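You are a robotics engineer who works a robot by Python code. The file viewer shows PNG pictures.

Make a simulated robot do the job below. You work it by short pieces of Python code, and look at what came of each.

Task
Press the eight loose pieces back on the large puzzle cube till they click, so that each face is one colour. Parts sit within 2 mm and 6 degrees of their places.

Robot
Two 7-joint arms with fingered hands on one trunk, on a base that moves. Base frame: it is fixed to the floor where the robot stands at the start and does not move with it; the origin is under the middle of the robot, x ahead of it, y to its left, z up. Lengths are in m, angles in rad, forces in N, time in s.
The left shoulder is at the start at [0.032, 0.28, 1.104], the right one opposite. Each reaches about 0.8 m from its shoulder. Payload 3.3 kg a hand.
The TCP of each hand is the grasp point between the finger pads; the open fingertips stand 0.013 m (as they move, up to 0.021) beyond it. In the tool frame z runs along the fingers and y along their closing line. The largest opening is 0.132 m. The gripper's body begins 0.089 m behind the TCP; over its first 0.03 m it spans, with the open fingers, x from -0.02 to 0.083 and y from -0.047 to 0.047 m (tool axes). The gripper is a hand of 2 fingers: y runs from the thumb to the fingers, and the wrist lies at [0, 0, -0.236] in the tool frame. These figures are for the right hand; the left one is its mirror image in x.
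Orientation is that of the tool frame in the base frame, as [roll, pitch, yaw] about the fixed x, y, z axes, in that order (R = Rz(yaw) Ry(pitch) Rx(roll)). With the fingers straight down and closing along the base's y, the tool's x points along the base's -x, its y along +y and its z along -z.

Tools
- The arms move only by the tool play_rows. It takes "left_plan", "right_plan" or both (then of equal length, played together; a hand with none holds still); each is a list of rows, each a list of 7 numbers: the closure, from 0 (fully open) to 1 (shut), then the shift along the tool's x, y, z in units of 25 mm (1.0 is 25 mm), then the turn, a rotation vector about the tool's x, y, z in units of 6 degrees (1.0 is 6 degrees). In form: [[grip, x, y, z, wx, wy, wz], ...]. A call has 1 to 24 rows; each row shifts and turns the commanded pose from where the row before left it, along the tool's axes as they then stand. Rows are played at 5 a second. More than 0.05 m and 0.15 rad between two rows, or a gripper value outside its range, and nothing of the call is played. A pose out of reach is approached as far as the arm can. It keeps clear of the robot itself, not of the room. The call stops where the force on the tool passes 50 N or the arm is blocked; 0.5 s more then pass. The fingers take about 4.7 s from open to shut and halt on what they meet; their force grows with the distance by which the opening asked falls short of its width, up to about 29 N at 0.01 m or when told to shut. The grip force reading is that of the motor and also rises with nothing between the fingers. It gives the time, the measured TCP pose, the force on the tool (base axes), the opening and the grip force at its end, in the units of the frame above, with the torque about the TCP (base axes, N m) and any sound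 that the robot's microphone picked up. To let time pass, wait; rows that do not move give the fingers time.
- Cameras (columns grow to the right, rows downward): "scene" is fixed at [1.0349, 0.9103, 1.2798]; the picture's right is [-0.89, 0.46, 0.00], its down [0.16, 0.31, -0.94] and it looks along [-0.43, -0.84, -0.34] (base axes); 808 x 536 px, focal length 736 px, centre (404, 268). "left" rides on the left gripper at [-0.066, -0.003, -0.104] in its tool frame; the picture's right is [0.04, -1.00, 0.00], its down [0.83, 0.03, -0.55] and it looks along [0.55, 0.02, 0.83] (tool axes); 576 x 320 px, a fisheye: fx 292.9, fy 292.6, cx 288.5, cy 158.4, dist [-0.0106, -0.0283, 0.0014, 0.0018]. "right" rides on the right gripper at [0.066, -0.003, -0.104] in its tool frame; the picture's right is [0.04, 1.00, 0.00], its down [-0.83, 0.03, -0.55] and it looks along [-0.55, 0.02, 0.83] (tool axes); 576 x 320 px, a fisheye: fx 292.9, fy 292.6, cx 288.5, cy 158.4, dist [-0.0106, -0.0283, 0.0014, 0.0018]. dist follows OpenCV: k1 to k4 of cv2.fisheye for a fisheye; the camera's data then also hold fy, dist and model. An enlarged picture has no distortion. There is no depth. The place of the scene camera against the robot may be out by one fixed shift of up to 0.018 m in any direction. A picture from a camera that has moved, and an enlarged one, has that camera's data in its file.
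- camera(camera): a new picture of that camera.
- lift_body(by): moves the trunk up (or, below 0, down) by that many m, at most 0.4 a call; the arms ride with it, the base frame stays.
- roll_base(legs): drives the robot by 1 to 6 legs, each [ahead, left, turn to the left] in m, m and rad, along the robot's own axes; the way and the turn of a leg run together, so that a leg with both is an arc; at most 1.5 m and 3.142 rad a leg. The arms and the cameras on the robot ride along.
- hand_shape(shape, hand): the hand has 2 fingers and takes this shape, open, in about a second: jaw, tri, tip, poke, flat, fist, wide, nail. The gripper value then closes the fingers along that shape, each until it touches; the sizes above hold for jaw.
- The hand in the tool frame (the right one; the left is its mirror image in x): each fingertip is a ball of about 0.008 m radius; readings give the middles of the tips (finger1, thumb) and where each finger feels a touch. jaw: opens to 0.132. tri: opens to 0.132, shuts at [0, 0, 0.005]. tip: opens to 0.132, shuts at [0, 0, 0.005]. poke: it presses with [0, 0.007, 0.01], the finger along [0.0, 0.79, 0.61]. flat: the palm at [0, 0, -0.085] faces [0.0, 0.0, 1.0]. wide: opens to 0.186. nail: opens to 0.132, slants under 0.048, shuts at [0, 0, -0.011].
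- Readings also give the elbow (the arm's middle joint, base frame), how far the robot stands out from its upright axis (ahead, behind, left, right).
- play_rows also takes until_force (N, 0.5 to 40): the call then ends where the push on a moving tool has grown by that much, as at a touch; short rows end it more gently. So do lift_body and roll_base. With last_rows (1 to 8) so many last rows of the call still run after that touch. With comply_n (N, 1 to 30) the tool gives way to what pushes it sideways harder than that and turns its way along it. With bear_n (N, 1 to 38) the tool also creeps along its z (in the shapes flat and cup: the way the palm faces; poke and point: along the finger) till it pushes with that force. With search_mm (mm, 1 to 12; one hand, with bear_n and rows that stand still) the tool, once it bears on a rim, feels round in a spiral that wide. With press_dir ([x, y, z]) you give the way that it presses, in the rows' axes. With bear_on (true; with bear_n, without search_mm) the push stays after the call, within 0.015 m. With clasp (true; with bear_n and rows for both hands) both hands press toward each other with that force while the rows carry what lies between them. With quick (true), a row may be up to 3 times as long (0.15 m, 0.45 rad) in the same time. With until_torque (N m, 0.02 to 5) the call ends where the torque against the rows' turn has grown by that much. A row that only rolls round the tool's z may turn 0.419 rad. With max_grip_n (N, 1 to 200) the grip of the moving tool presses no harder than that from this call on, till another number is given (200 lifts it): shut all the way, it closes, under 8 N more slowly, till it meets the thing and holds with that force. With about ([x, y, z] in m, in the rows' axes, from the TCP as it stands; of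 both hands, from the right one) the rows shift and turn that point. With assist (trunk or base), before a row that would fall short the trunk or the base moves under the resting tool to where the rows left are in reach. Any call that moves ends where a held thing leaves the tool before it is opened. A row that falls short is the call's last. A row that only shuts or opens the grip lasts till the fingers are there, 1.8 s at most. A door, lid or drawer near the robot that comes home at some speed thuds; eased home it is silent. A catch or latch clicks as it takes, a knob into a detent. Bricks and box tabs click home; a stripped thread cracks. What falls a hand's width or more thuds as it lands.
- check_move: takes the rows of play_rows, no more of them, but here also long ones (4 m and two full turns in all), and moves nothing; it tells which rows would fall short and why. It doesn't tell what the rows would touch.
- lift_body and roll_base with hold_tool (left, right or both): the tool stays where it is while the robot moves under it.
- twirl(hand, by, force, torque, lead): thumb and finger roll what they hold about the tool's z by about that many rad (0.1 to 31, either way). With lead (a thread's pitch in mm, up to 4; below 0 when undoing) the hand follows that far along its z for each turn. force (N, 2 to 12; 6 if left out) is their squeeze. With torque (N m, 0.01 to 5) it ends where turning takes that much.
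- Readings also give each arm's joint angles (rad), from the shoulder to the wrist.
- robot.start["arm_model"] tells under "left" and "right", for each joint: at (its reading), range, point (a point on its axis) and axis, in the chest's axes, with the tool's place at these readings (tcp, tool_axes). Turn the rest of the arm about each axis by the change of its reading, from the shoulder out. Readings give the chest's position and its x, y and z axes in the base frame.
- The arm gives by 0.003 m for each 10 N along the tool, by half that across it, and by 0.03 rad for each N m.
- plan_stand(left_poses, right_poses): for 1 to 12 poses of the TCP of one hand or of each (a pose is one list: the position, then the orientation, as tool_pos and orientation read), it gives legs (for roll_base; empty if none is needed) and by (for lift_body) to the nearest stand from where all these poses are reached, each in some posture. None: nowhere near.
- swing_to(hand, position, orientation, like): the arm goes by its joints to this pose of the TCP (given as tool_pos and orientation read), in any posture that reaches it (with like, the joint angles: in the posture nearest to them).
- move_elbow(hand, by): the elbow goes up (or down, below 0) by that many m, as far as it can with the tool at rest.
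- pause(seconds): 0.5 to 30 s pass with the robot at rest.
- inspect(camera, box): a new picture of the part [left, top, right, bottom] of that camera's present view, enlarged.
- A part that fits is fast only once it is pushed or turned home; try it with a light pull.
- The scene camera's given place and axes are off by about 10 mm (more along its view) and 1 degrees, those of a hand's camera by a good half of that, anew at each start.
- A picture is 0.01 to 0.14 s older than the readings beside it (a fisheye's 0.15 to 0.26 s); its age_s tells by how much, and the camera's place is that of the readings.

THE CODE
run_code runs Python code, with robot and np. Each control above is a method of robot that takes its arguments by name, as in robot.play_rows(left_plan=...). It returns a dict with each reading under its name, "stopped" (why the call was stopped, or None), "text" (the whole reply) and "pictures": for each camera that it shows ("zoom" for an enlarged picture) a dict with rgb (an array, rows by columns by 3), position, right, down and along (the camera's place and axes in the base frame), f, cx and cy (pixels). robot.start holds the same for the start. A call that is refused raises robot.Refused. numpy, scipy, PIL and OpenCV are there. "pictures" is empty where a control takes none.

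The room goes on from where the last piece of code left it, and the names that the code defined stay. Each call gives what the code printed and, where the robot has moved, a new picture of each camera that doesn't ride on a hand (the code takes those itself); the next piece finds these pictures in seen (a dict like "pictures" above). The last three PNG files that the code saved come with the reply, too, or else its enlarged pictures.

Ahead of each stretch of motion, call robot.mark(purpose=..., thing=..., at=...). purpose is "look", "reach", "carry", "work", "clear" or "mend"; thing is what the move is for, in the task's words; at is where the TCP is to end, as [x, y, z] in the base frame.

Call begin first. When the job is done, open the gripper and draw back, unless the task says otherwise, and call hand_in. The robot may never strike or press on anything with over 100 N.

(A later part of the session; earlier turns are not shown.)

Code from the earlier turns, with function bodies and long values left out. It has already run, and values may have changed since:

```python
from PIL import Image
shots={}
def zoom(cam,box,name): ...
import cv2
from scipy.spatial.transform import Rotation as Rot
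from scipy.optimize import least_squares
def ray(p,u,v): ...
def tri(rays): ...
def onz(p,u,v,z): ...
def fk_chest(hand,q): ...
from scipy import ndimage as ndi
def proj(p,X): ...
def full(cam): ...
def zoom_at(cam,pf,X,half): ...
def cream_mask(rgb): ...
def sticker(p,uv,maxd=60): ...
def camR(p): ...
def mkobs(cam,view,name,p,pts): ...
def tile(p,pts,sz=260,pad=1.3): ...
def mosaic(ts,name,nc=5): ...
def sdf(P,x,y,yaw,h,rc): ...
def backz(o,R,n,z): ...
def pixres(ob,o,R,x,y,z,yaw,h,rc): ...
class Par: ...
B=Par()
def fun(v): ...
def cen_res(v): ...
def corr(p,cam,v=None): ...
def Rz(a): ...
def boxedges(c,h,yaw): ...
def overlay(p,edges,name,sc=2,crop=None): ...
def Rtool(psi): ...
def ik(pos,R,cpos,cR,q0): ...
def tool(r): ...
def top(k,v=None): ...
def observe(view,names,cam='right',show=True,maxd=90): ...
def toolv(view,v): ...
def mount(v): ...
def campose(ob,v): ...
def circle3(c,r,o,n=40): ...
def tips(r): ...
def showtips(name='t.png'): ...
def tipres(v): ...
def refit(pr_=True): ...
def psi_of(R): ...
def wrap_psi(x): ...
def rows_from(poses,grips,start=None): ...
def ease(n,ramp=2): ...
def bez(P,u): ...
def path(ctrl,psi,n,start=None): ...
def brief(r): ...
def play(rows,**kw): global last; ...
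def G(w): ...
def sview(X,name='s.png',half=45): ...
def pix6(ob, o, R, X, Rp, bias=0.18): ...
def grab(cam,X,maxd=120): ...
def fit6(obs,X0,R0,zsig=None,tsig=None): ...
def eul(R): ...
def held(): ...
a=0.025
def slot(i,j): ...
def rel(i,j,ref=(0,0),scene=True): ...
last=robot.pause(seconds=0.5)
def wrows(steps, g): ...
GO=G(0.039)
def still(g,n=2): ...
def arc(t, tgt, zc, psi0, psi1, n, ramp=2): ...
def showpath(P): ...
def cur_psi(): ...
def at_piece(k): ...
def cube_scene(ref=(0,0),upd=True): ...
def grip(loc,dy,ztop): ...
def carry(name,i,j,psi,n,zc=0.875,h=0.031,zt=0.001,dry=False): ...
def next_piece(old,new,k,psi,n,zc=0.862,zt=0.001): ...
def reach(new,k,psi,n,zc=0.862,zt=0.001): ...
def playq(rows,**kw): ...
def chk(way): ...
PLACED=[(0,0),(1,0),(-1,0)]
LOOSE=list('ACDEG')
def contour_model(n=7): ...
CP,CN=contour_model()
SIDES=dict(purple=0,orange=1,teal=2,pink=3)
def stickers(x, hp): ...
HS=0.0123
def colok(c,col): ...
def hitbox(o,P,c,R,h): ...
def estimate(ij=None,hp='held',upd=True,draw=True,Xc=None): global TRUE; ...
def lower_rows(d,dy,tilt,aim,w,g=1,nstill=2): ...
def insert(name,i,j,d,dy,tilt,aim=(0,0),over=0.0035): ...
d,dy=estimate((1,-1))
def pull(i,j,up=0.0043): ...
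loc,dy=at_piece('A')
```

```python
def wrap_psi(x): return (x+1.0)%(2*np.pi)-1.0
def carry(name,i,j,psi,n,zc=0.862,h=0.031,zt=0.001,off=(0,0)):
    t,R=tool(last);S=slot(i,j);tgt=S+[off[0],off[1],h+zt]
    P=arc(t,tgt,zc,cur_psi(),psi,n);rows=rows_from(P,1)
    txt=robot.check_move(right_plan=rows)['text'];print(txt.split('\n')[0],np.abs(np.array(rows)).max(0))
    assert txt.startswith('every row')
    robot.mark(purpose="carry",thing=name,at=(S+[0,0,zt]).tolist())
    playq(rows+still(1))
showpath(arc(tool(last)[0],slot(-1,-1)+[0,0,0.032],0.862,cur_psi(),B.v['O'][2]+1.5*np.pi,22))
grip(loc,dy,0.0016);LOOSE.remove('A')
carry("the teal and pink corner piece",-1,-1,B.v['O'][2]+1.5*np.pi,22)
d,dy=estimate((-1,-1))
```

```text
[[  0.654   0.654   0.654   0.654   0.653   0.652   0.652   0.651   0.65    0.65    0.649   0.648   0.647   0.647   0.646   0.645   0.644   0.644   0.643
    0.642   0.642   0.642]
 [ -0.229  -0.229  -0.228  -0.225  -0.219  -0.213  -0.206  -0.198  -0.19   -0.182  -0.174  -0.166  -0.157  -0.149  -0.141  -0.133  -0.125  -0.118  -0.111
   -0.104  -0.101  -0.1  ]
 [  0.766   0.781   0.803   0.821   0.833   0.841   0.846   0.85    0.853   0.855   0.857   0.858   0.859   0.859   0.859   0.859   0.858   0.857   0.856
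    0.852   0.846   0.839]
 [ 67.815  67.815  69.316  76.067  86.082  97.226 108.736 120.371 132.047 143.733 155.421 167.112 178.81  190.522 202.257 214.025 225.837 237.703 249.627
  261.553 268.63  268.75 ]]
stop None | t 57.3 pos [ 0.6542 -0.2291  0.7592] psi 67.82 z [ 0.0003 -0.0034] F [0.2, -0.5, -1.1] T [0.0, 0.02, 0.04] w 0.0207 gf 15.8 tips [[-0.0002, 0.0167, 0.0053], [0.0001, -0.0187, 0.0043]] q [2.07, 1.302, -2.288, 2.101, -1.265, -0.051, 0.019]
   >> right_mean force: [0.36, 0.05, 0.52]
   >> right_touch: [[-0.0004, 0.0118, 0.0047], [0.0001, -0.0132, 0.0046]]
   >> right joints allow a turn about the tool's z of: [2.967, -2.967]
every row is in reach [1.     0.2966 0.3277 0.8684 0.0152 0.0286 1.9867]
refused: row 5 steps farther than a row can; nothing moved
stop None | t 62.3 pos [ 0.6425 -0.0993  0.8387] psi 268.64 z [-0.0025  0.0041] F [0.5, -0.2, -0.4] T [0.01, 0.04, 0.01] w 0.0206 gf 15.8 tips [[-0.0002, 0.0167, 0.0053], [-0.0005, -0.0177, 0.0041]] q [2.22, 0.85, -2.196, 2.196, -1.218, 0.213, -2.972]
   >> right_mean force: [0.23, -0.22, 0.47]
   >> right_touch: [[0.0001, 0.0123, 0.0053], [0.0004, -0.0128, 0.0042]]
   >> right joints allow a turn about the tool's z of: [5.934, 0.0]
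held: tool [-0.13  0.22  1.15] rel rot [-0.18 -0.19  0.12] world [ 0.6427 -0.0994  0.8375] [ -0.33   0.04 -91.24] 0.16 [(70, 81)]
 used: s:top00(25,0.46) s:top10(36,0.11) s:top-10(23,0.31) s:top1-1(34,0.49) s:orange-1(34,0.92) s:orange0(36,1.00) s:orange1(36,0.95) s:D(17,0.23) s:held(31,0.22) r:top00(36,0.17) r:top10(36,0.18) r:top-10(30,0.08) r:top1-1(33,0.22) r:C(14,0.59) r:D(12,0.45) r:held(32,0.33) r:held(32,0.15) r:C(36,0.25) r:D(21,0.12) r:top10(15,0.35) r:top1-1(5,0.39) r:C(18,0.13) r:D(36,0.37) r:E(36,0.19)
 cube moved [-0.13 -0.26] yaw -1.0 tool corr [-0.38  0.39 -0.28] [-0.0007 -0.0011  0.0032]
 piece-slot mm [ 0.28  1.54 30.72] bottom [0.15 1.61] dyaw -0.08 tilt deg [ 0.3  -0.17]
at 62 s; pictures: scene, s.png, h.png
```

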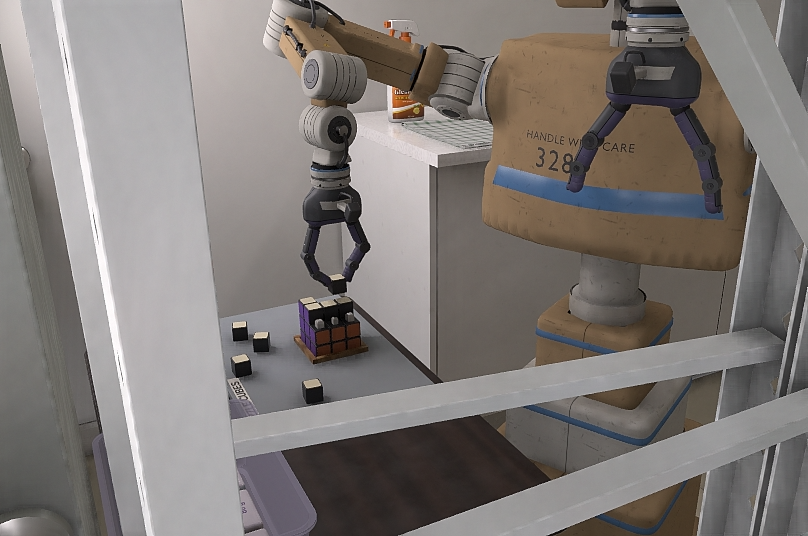

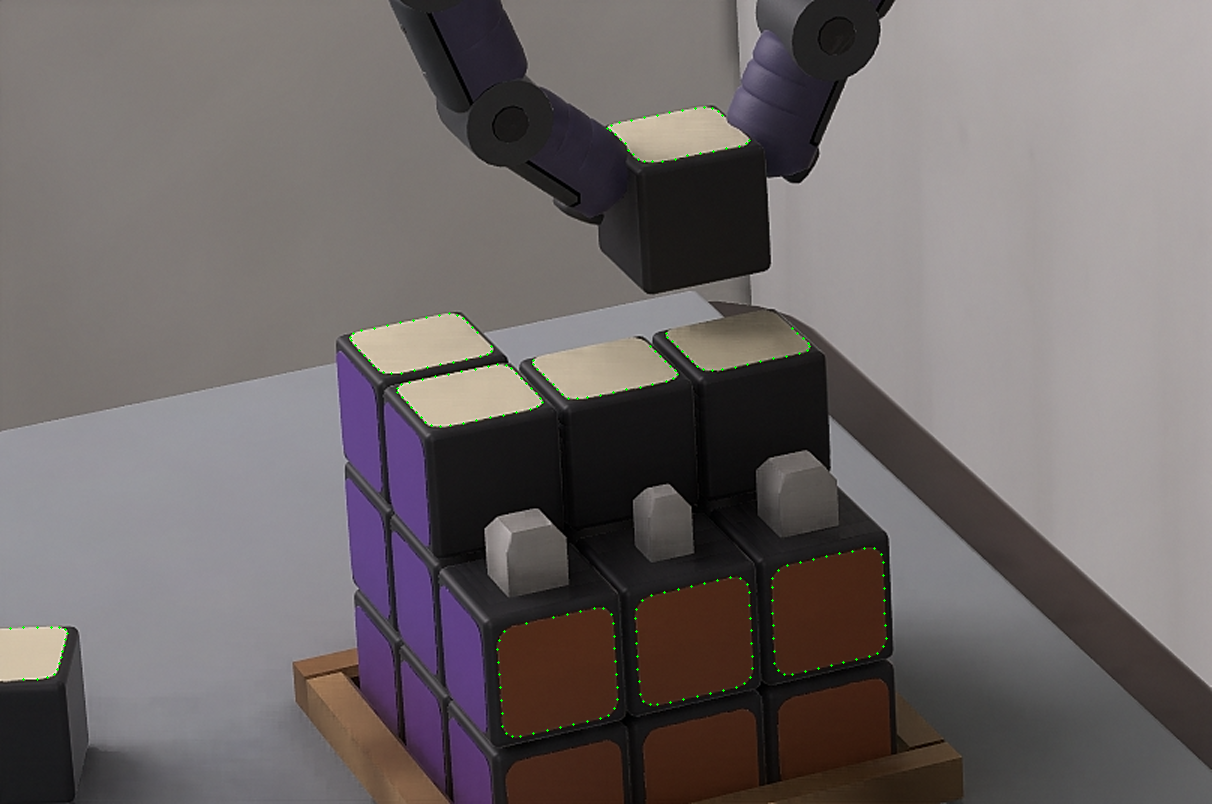

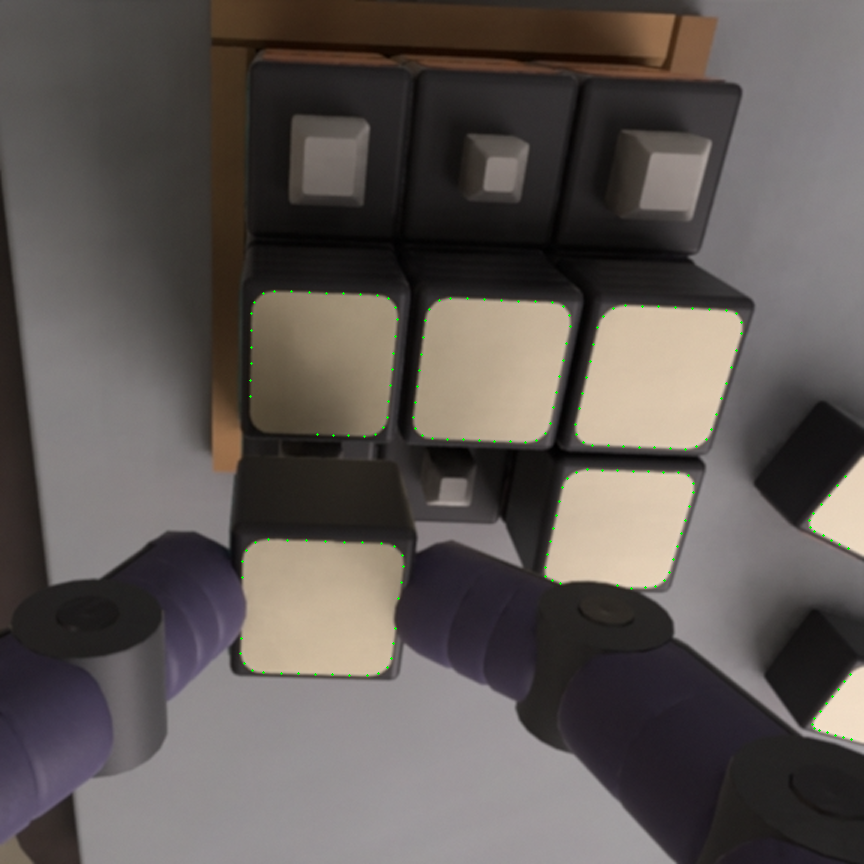

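```python
print(robot.check_move(right_plan=lower_rows(d,dy,(0.3,-0.17),(0,-0.0003),[0.012]*3))['text'].split('\n')[0])
insert("the teal and pink corner piece",-1,-1,d,dy,(0.3,-0.17),aim=(0,-0.0003))
d,dy=estimate((-1,-1))
```

```text
every row is in reach
stop None | t 65.4 pos [ 0.6422 -0.1009  0.8066] psi 268.75 z [ 0.0035 -0.0021] F [-0.9, -0.8, 7.3] T [0.01, 0.0, 0.0] w 0.0207 gf 15.8 tips [[-0.0002, 0.0167, 0.0053], [-0.0005, -0.0177, 0.0041]] q [2.124, 0.845, -2.217, 2.183, -1.175, 0.11, -2.979]
   >> right_mean force: [-1.14, -1.42, 7.7]
   >> right_touch: [[0.0005, 0.012, 0.0039], [0.0001, -0.0118, 0.0032]]
   >> right joints allow a turn about the tool's z of: [5.934, 0.0]
   >> heard: snap
held: tool [-0.3   0.22  0.38] rel rot [-0.24 -0.02  0.1 ] world [ 0.6424 -0.1012  0.8062] [ -0.04  -0.14 -91.15] 0.16 [(75, 82)]
 used: s:top00(31,0.41) s:top10(35,0.10) s:top-10(36,0.16) s:top1-1(31,0.55) s:orange-1(35,1.14) s:orange0(35,1.06) s:orange1(33,0.82) s:D(17,0.23) s:held(31,0.09) r:top00(36,0.24) r:top10(36,0.23) r:top-10(36,0.08) r:top1-1(20,0.21) r:held(33,0.24) r:top00(6,0.27) r:top-10(17,0.37) r:held(33,0.10) r:top1-1(12,0.58) r:C(25,0.17) r:D(19,0.14) r:top10(16,0.30) r:top1-1(7,0.51) r:C(19,0.15) r:D(36,0.22) r:top00(14,0.46) r:top10(18,0.49) r:E(36,0.26) r:G(20,0.17)
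 cube moved [0.03 0.14] yaw -1.05 tool corr [-0.29  0.83  0.48] [ 0.0012 -0.0026 -0.0008]
 piece-slot mm [0.08 0.08 0.18] bottom [0.11 0.12] dyaw -0.18 tilt deg [-0.06 -0.08]
at 65 s; pictures: scene, s.png, h.png
```

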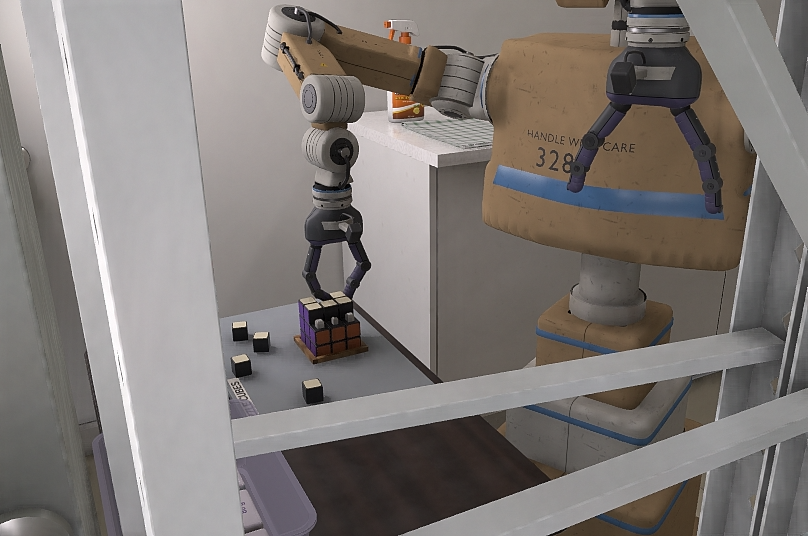

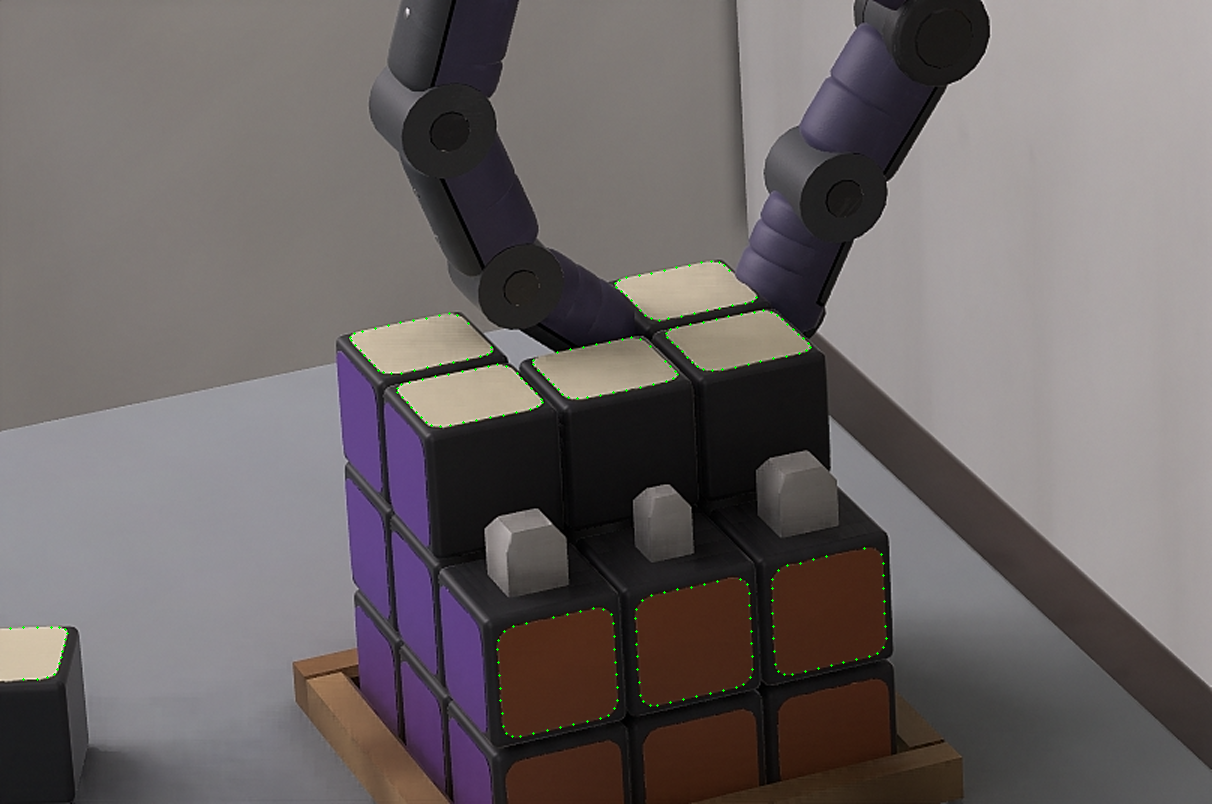

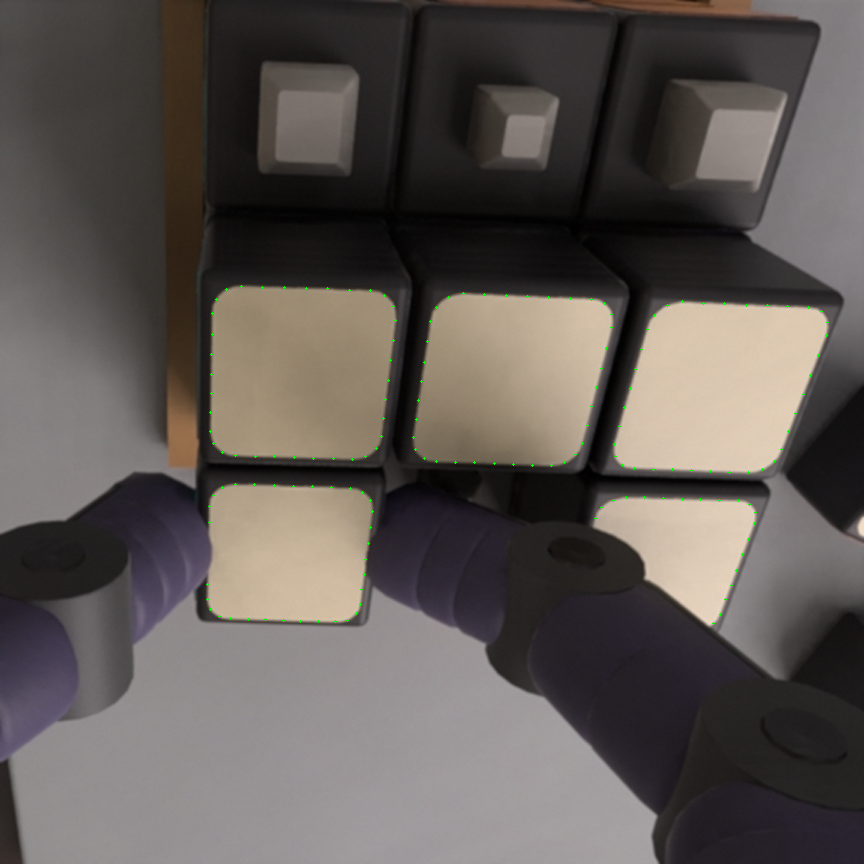

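```python
pull(-1,-1,0.0047);PLACED.append((-1,-1))
sc=corr(full('scene'),'scene')
for zz in (0.73,0.78,0.82,0.85): print(zz,onz(shots['r_all'],447,420,zz),onz(sc,316,515,zz),onz(sc,240,400,zz))
P=arc(tool(last)[0],top('G')+[0,0,0.0016],0.862,cur_psi(),B.v['G'][2]+1.5*np.pi,14);showpath(P)
print(robot.check_move(right_plan=rows_from(P,GO))['text'])
```

```text
stop None | t 66.3 pos [ 0.6429 -0.1     0.809 ] psi 268.75 z [ 0.0035 -0.0021] F [-0.6, 0.9, -1.5] T [-0.02, 0.01, 0.01] w 0.0209 gf 16.3 tips [[-0.0002, 0.0167, 0.0053], [-0.0005, -0.0177, 0.0041]] q [2.131, 0.845, -2.215, 2.187, -1.18, 0.115, -2.978]
   >> right_mean force: [-0.56, -0.13, -0.59]
   >> right_touch: [[0.0, 0.0125, 0.0055], [0.0003, -0.0117, 0.004]]
   >> right joints allow a turn about the tool's z of: [5.934, 0.0]
held: tool [-0.15  0.29  1.18] rel rot [-0.72 -0.37  0.19] world [ 0.6432 -0.1002  0.8078] [ -0.51  -0.49 -91.06] 0.15 [(71, 82)]
step to neighbour mm 0.18 neighbour tilt [0.53 0.51] piece tilt [0.52 0.48] 0.15 [(82, 82)]
0.73 [0.8609 0.1453 0.73  ] [0.8326 0.2868 0.73  ] [0.8396 0.0115 0.73  ]
0.78 [0.7958 0.109  0.78  ] [0.8519 0.3449 0.78  ] [0.8582 0.0951 0.78  ]
0.82 [0.7437 0.08   0.82  ] [0.8673 0.3914 0.82  ] [0.8731 0.162  0.82  ]
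0.85 [0.7046 0.0583 0.85  ] [0.8788 0.4263 0.85  ] [0.8843 0.2122 0.85  ]
[[  0.643   0.644   0.654   0.667   0.68    0.694   0.707   0.72    0.733   0.743   0.749   0.75    0.75    0.75 ]
 [ -0.1    -0.098  -0.084  -0.064  -0.044  -0.023  -0.003   0.017   0.036   0.052   0.06    0.062   0.062   0.062]
 [  0.817   0.833   0.849   0.855   0.857   0.857   0.856   0.852   0.844   0.829   0.807   0.783   0.767   0.758]
 [268.752 268.69  268.097 267.403 266.744 266.105 265.471 264.831 264.183 263.591 263.254 263.182 263.182 263.182]]
every row is in reach
right fingertips at the last pose, as now bent (base frame): [[0.766, 0.06, 0.754], [0.731, 0.064, 0.755]]
at 66 s; pictures: scene, h.png
```

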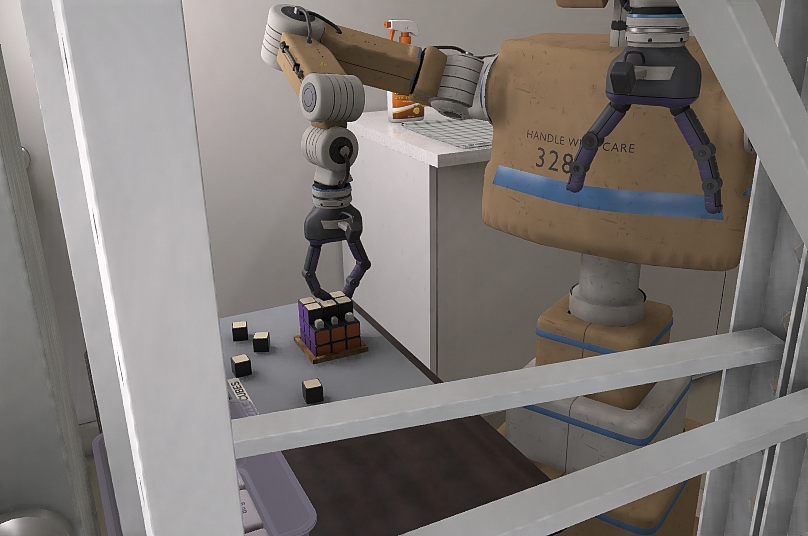

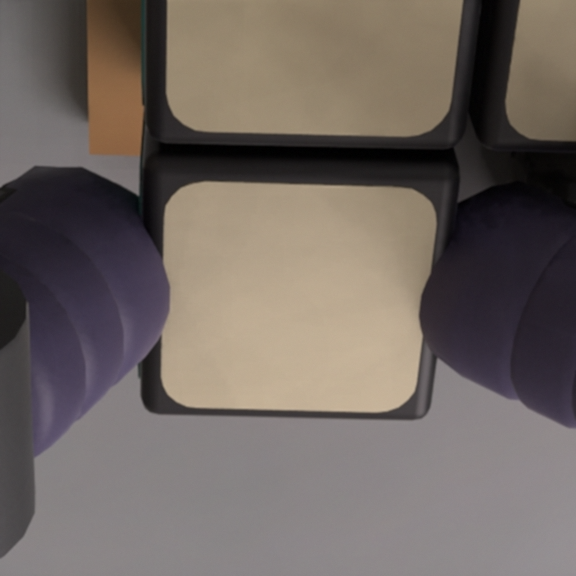

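```python
def next_piece(old,new,k,psi,n,zc=0.862,zt=0.0016,w=0.039):
    robot.mark(purpose="clear",thing=old,at=last['right_tool_pos'])
    play(still(G(w),1))
    reach(new,k,psi,n,zc,zt,G(w))
def reach(new,k,psi,n,zc=0.862,zt=0.0016,g0=GO):
    tgt=top(k)+[0,0,zt]
    while True:
        P=arc(tool(last)[0],tgt,zc,cur_psi(),psi,n);rows=rows_from(P,[g0]*3+[GO]*(n-3))
        if np.linalg.norm(np.array(rows)[:,4:],axis=1).max()<1.42 or n>=22: break
        n+=1
    txt=robot.check_move(right_plan=rows)['text'];assert txt.startswith('every row'),txt
    robot.mark(purpose="reach",thing=new,at=tgt.tolist())
    playq(rows+still(GO))
next_piece("the teal and pink corner piece","the purple and orange corner piece",'G',B.v['G'][2]+1.5*np.pi,14,w=0.0285)
loc,dy=at_piece('G');estimate(hp=None)
Image.fromarray(zoom_at('right',corr(full('right'),'right'),top('G'),80)['rgb']).save('h2.png')
```

```text
stop None | t 67.5 pos [ 0.6429 -0.1     0.8094] psi 268.75 z [ 0.0055 -0.0021] F [0.0, -0.3, -0.1] T [-0.01, -0.01, 0.02] w 0.0283 gf 0.1 tips [[0.0002, 0.0221, 0.0042], [0.0007, -0.0219, 0.0047]] q [2.131, 0.846, -2.213, 2.187, -1.18, 0.115, -2.978]
   >> right_mean force: [0.28, 0.03, -0.11]
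   >> right joints allow a turn about the tool's z of: [5.934, 0.0]
stop None | t 71.5 pos [0.7486 0.0603 0.7592] psi 263.42 z [0.0009 0.0029] F [-0.1, -0.5, -0.3] T [-0.03, 0.03, 0.01] w 0.0392 gf 0.0 tips [[0.0004, 0.0284, 0.0049], [-0.0001, -0.0281, 0.0047]] q [1.895, 0.164, -2.436, 1.223, -0.846, 0.504, -3.009]
   >> right_mean force: [0.01, -0.17, 0.21]
   >> right joints allow a turn about the tool's z of: [6.283, 0.0]
G in tool [-0.74  2.1   1.73] dyaw -0.2 vs model [ 0.47 -2.82  0.57] 0.15 [(81, 81)]
 used: s:top-10(19,1.12) s:top-1-1(12,0.53) s:orange-1(30,0.27) s:orange0(5,0.26) s:orange1(27,0.15) s:D(17,0.22) r:orange-1(36,0.24) r:orange0(9,0.19) r:G(18,0.38) r:E(33,0.23) r:G(36,0.14)
 cube moved [-0.25 -0.67] yaw -0.94 tool corr [-0.46  2.78 -0.63] [-0.0016  0.0026 -0.0013]
at 72 s; pictures: scene, s.png, h.png, h2.png
```

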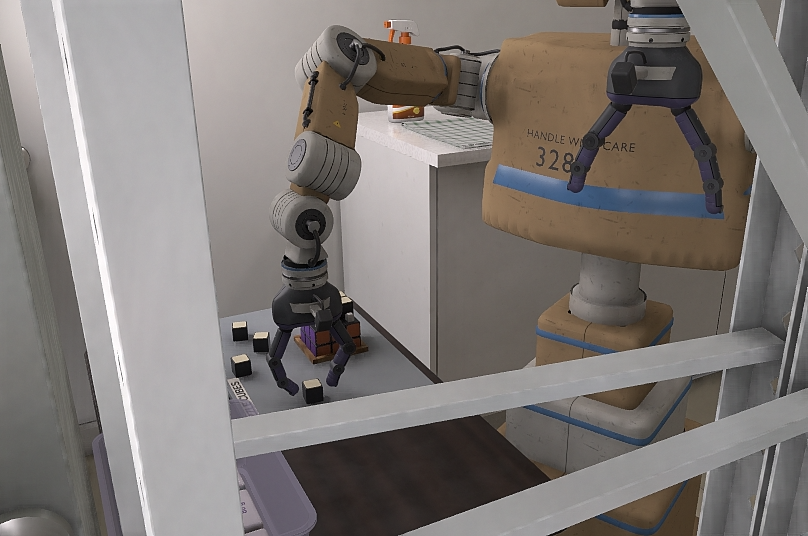

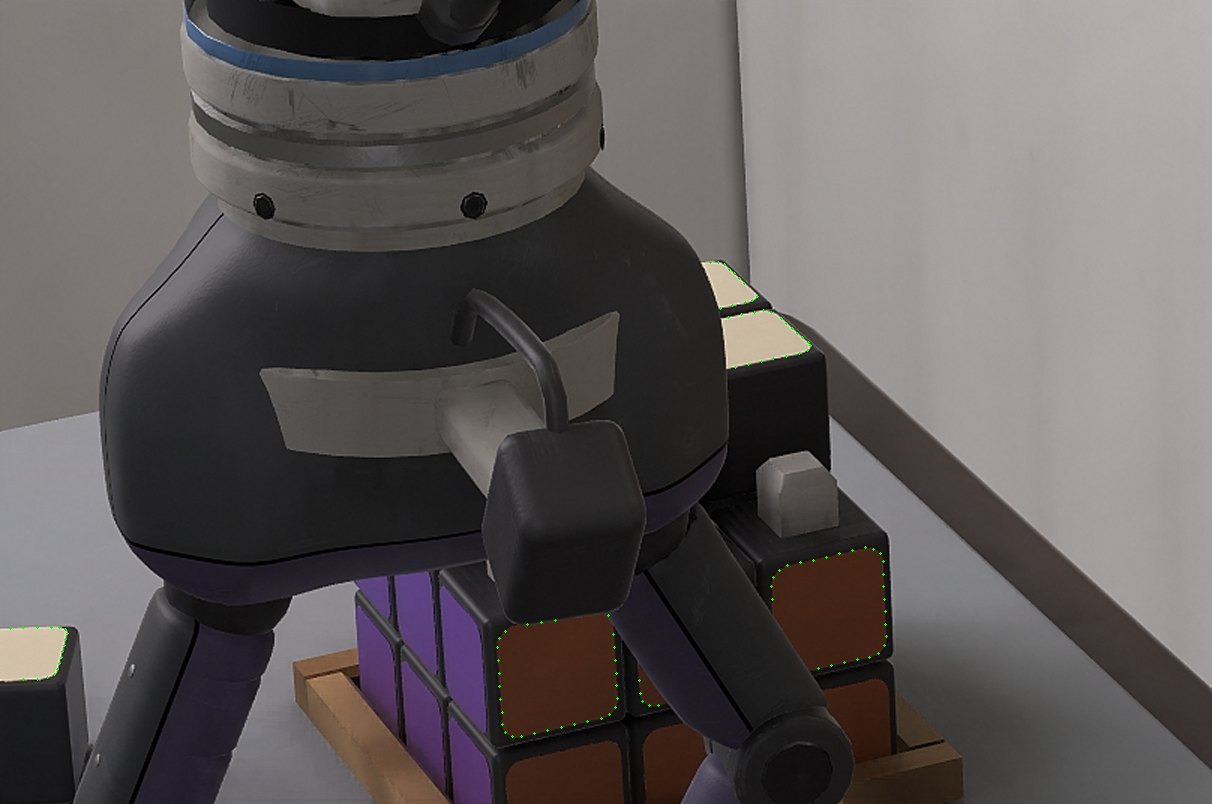

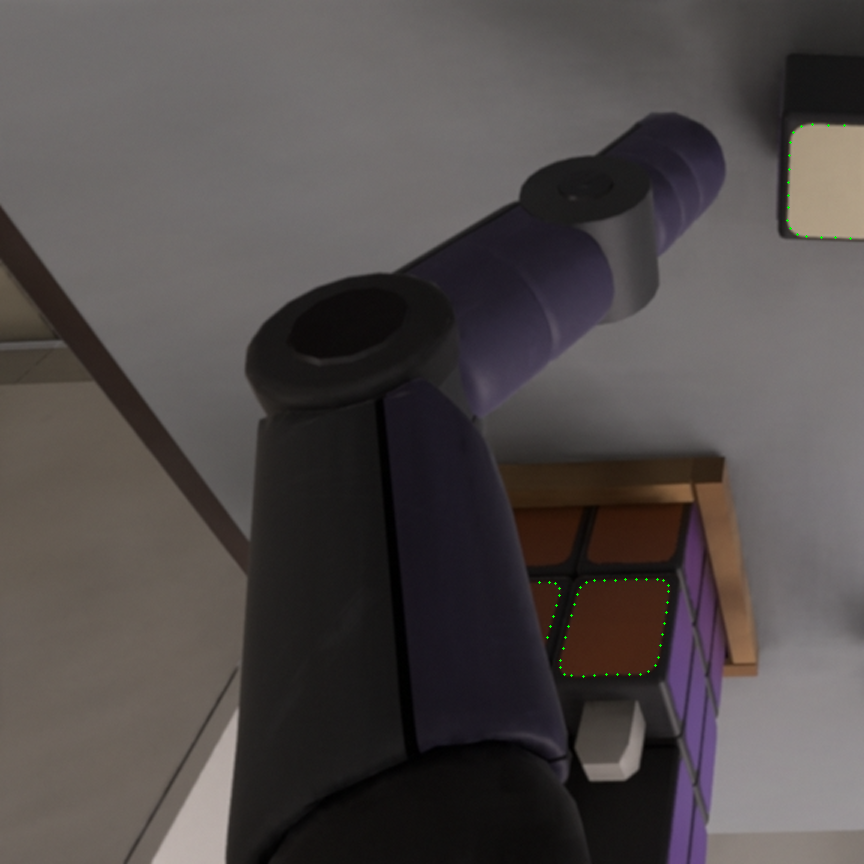

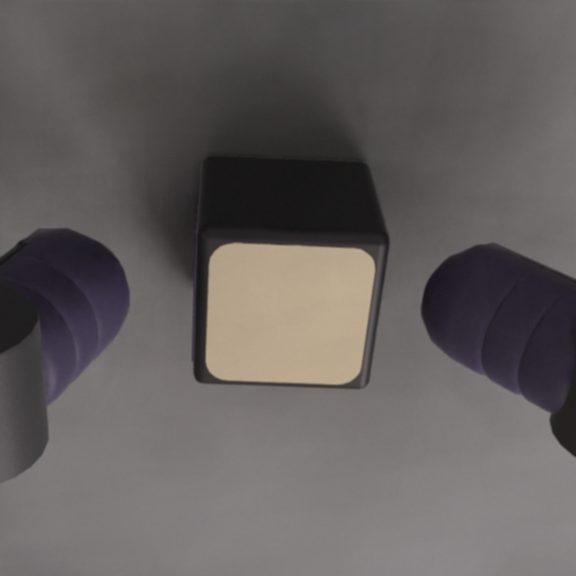

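```python
grip(loc,dy,0.0016);LOOSE.remove('G')
carry("the purple and orange corner piece",1,1,B.v['O'][2]+0.5*np.pi,22)
d,dy=estimate((1,1))
```

```text
stop None | t 72.8 pos [0.7514 0.0603 0.7583] psi 263.42 z [0.0009 0.0029] F [0.2, 0.0, 0.0] T [0.02, 0.03, 0.0] w 0.0206 gf 16.2 tips [[-0.0002, 0.0168, 0.005], [0.0002, -0.0193, 0.0038]] q [1.894, 0.164, -2.442, 1.215, -0.845, 0.51, -3.014]
   >> right_mean force: [0.09, 0.0, 0.14]
   >> right_touch: [[-0.0006, 0.0121, 0.0045], [0.0006, -0.0128, 0.0038]]
   >> right joints allow a turn about the tool's z of: [6.283, 0.0]
every row is in reach [1.     0.2942 0.3255 0.7943 0.0057 0.0286 1.7725]
refused: row 6 steps farther than a row can; nothing moved
stop None | t 77.7 pos [ 0.6923 -0.0509  0.8398] psi 89.01 z [-0.0036 -0.0009] F [0.4, -0.2, 0.2] T [-0.03, 0.0, 0.0] w 0.0207 gf 15.5 tips [[-0.0002, 0.0168, 0.005], [0.0, -0.0194, 0.0045]] q [2.098, 0.681, -2.112, 1.868, -1.244, 0.278, 0.033]
   >> right_mean force: [0.28, -0.11, -0.53]
   >> right_touch: [[0.0003, 0.0111, 0.0051], [0.0008, -0.013, 0.0043]]
   >> right joints allow a turn about the tool's z of: [2.967, -3.142]
held: tool [1.21 0.06 0.67] rel rot [ 0.03 -0.52 -0.02] world [ 0.6922 -0.0521  0.8391] [ 0.24 -0.46 89.  ] 0.19 [(73, 80)]
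 used: s:top00(16,0.80) s:top10(14,0.57) s:top-10(35,0.83) s:top1-1(13,0.51) s:top-1-1(21,0.23) s:orange-1(36,0.39) s:orange0(36,0.32) s:orange1(36,0.24) s:D(17,0.23) s:held(23,0.32) r:top00(36,0.22) r:top10(36,0.24) r:top-10(36,0.28) r:top1-1(36,0.33) r:top-1-1(36,0.33) r:held(32,0.21) r:held(32,0.11) r:E(36,0.17)
 cube moved [0.12 0.21] yaw -0.92 tool corr [-0.71 -0.37 -0.12] [-0.0001 -0.0002  0.0023]
 piece-slot mm [-1.23 -0.84 32.28] bottom [-1.33 -0.66] dyaw 0.03 tilt deg [ 0.24 -0.44]
at 78 s; pictures: scene, s.png, h.png
```

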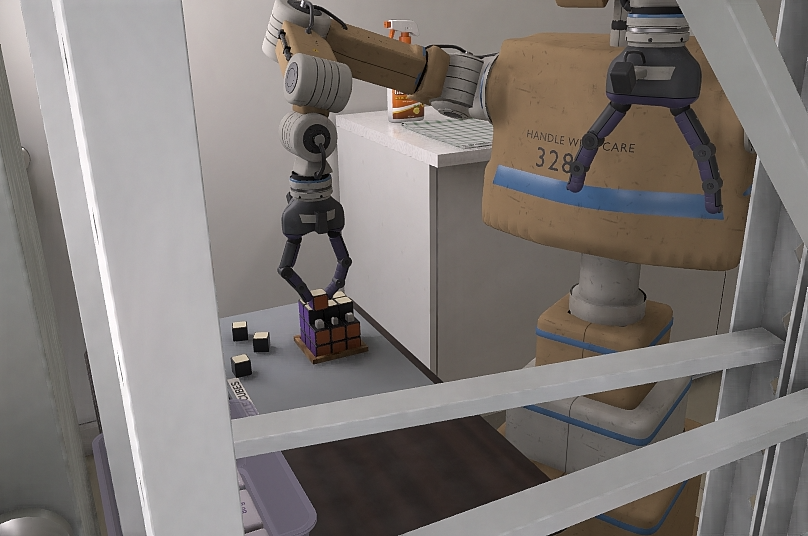

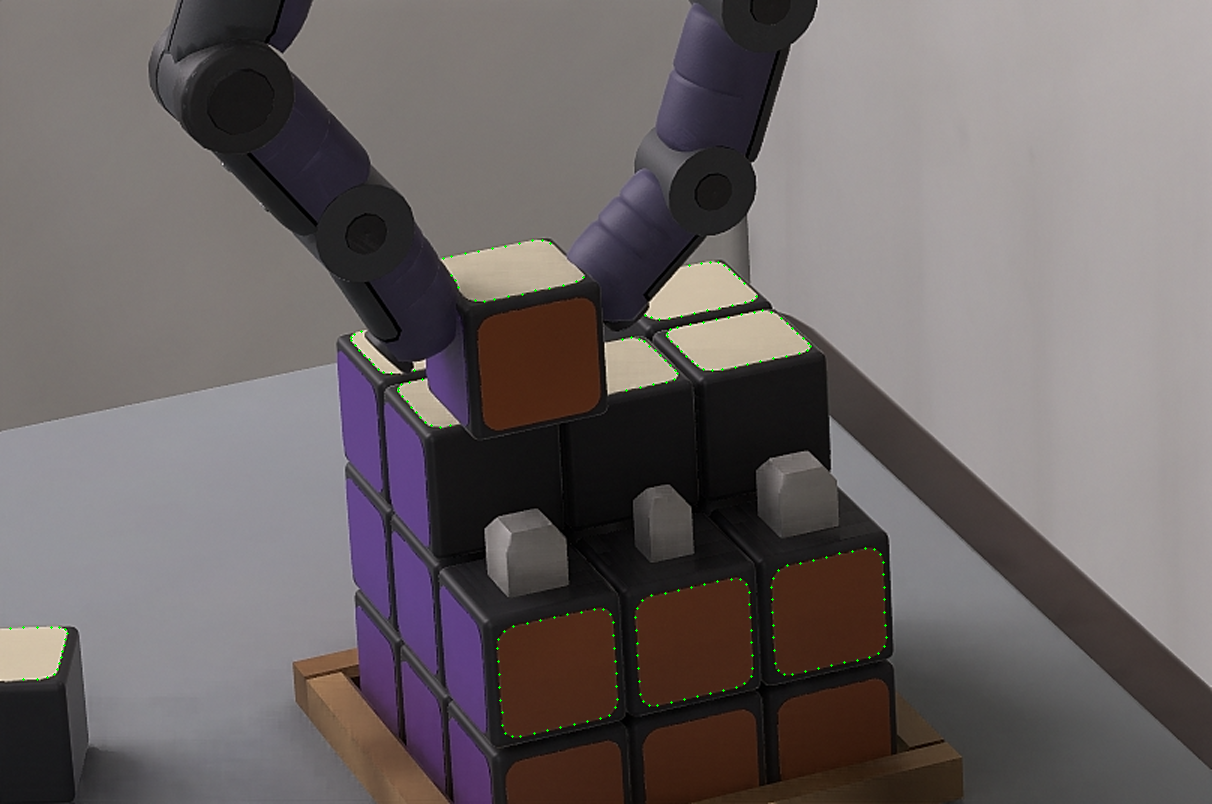

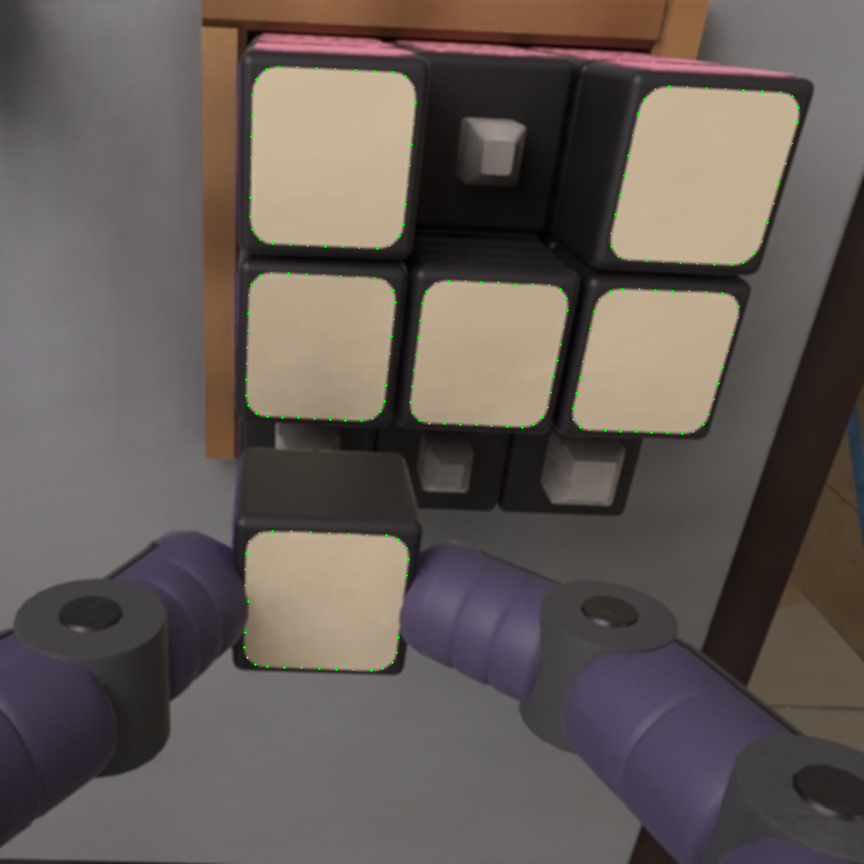

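```python
insert("the purple and orange corner piece",1,1,d,dy,(0.24,-0.44),aim=(-0.0001,0.0003))
d,dy=estimate((1,1))
```

```text
stop None | t 80.9 pos [ 0.6936 -0.0501  0.8067] psi 88.96 z [ 0.0025 -0.006 ] F [-0.2, 0.0, 7.5] T [0.0, 0.01, 0.0] w 0.0208 gf 16.0 tips [[-0.0002, 0.0168, 0.005], [0.0, -0.0194, 0.0045]] q [2.012, 0.67, -2.128, 1.848, -1.196, 0.195, 0.031]
   >> right_mean force: [-0.72, -0.32, 6.73]
   >> right_touch: [[0.0, 0.0119, 0.0052], [0.0001, -0.0119, 0.0039]]
   >> right joints allow a turn about the tool's z of: [2.967, -3.142]
   >> heard: snap
held: tool [ 1.15  0.22 -0.06] rel rot [ 0.3  -0.41 -0.11] world [ 0.6934 -0.0512  0.8068] [ 0.15 -0.07 88.85] 0.17 [(71, 73)]
 used: s:top00(17,0.92) s:top10(19,0.54) s:top-10(11,0.57) s:top1-1(22,0.29) s:top-1-1(14,0.30) s:orange-1(36,0.42) s:orange0(36,0.18) s:orange1(36,0.13) s:D(17,0.32) s:held(28,0.16) r:top00(36,0.28) r:top10(36,0.25) r:top-10(36,0.24) r:top1-1(36,0.44) r:top-1-1(26,0.27) r:held(34,0.20) r:top00(6,0.63) r:top10(16,0.17) r:held(35,0.14) r:E(36,0.24)
 cube moved [0.24 0.09] yaw -0.87 tool corr [-0.45 -0.3   0.02] [-0.0002 -0.0009  0.0058]
 piece-slot mm [-0.05  0.02 -0.  ] bottom [-0.12  0.12] dyaw 0.01 tilt deg [ 0.17 -0.22]
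at 81 s; pictures: scene, s.png, h.png
```

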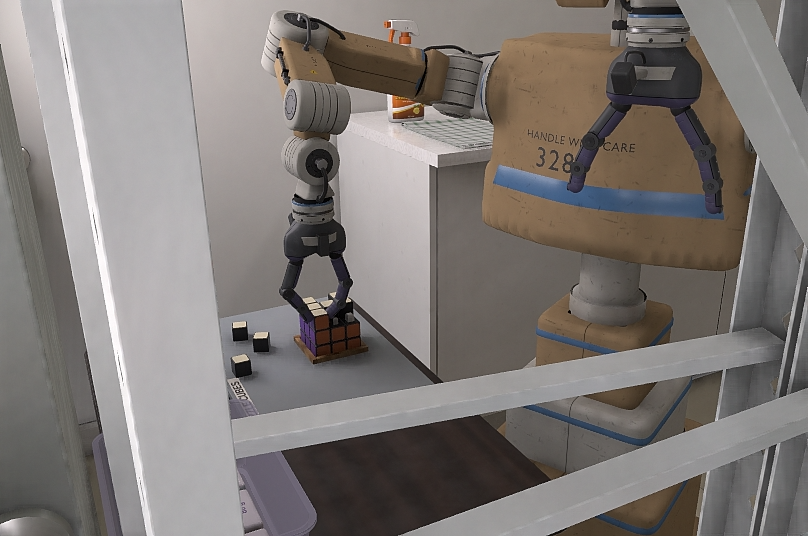

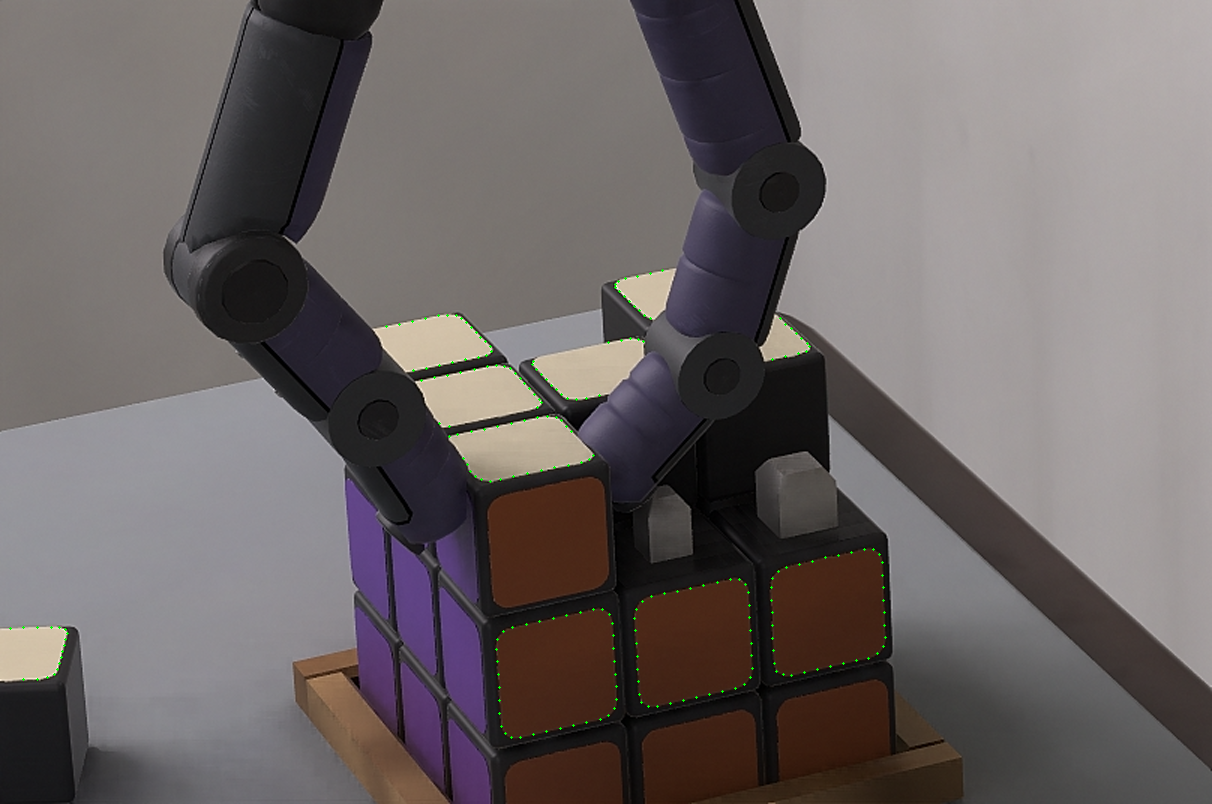

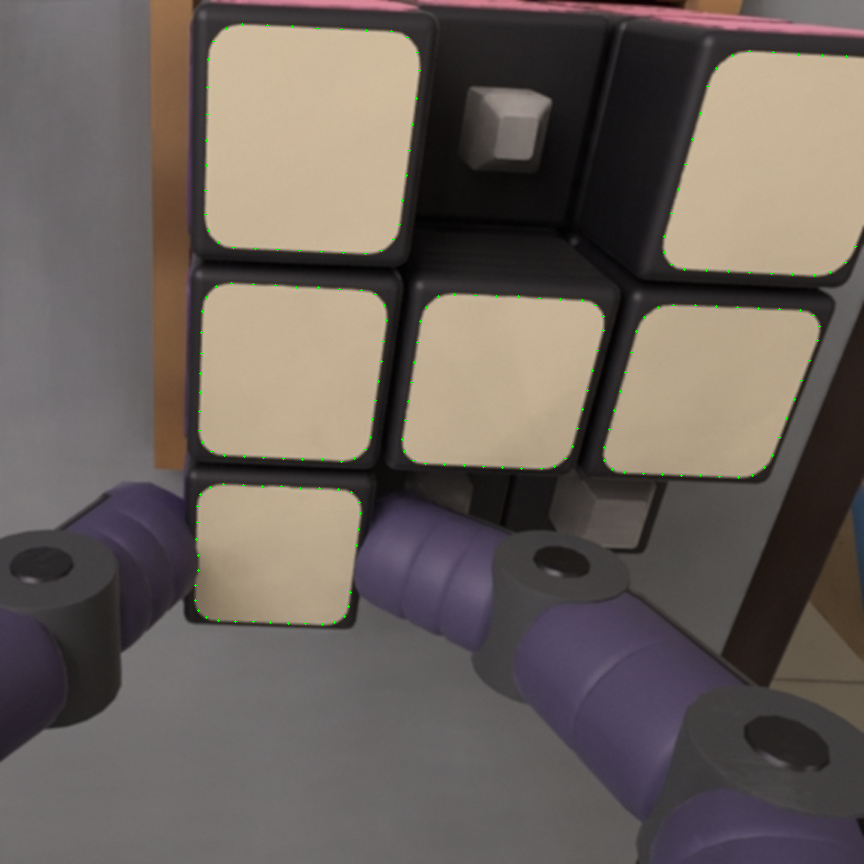

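```python
pull(1,1,0.0047);PLACED.append((1,1))
next_piece("the purple and orange corner piece","the teal and orange corner piece",'E',B.v['E'][2]+np.pi,15,w=0.030)
loc,dy=at_piece('E');estimate(hp=None)
Image.fromarray(zoom_at('right',corr(full('right'),'right'),top('E'),150)['rgb']).save('h.png')
```

```text
stop None | t 82.0 pos [ 0.6936 -0.0507  0.809 ] psi 88.96 z [ 0.0015 -0.006 ] F [0.6, 0.1, -0.8] T [0.0, 0.01, -0.02] w 0.0207 gf 16.0 tips [[-0.0002, 0.0168, 0.005], [0.0, -0.0194, 0.0045]] q [2.018, 0.674, -2.124, 1.854, -1.201, 0.199, 0.035]
   >> right_mean force: [-0.14, -0.29, -0.86]
   >> right_touch: [[0.0002, 0.0116, 0.0054], [0.0009, -0.0127, 0.0049]]
   >> right joints allow a turn about the tool's z of: [2.967, -3.142]
held: tool [1.24 0.18 0.72] rel rot [-0.05 -1.06 -0.21] world [ 0.6934 -0.0519  0.8083] [-0.14 -0.71 88.75] 0.18 [(71, 79)]
step to neighbour mm 0.03 neighbour tilt [-0.08 -0.61] piece tilt [-0.16 -0.71] 0.16 [(83, 83)]
stop None | t 83.1 pos [ 0.6937 -0.0506  0.8094] psi 88.96 z [ 0.0025 -0.006 ] F [0.5, 1.1, -0.4] T [0.02, 0.03, -0.01] w 0.029 gf 0.2 tips [[0.0001, 0.0221, 0.0055], [-0.0001, -0.0229, 0.0038]] q [2.018, 0.672, -2.124, 1.854, -1.201, 0.201, 0.035]
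   >> right_mean force: [-0.32, 0.28, -0.25]
   >> right joints allow a turn about the tool's z of: [2.967, -3.142]
stop None | t 88.0 pos [ 0.8168 -0.0575  0.7578] psi 179.83 z [ 0.002  -0.0066] F [0.3, 0.1, -0.3] T [0.03, 0.02, 0.01] w 0.0388 gf 0.1 tips [[0.0, 0.0276, 0.005], [-0.0005, -0.0285, 0.0044]] q [1.77, 0.464, -2.189, 1.004, -1.154, 0.389, -2.101]
   >> right_mean force: [0.1, 0.15, -0.03]
   >> right joints allow a turn about the tool's z of: [5.411, -1.047]
E in tool [0.12 1.99 0.84] dyaw 0.2 vs model [-0.11 -1.58  0.08] 0.21 [(82, 82)]
 used: s:top00(31,0.83) s:top10(36,0.42) s:top-10(36,0.63) s:top1-1(35,0.17) s:top-1-1(36,0.12) s:top11(36,0.15) s:orange-1(36,0.57) s:orange0(36,0.41) s:orange1(36,0.40) s:D(15,0.24) r:D(27,0.41) r:E(36,0.17) r:C(28,0.11) r:D(27,0.09) r:E(36,0.27)
 cube moved [0.13 0.01] yaw -1.24 tool corr [ 0.06  1.57 -0.15] [ 0.0004  0.0031 -0.0004]
at 88 s; pictures: scene, s.png, h.png
```

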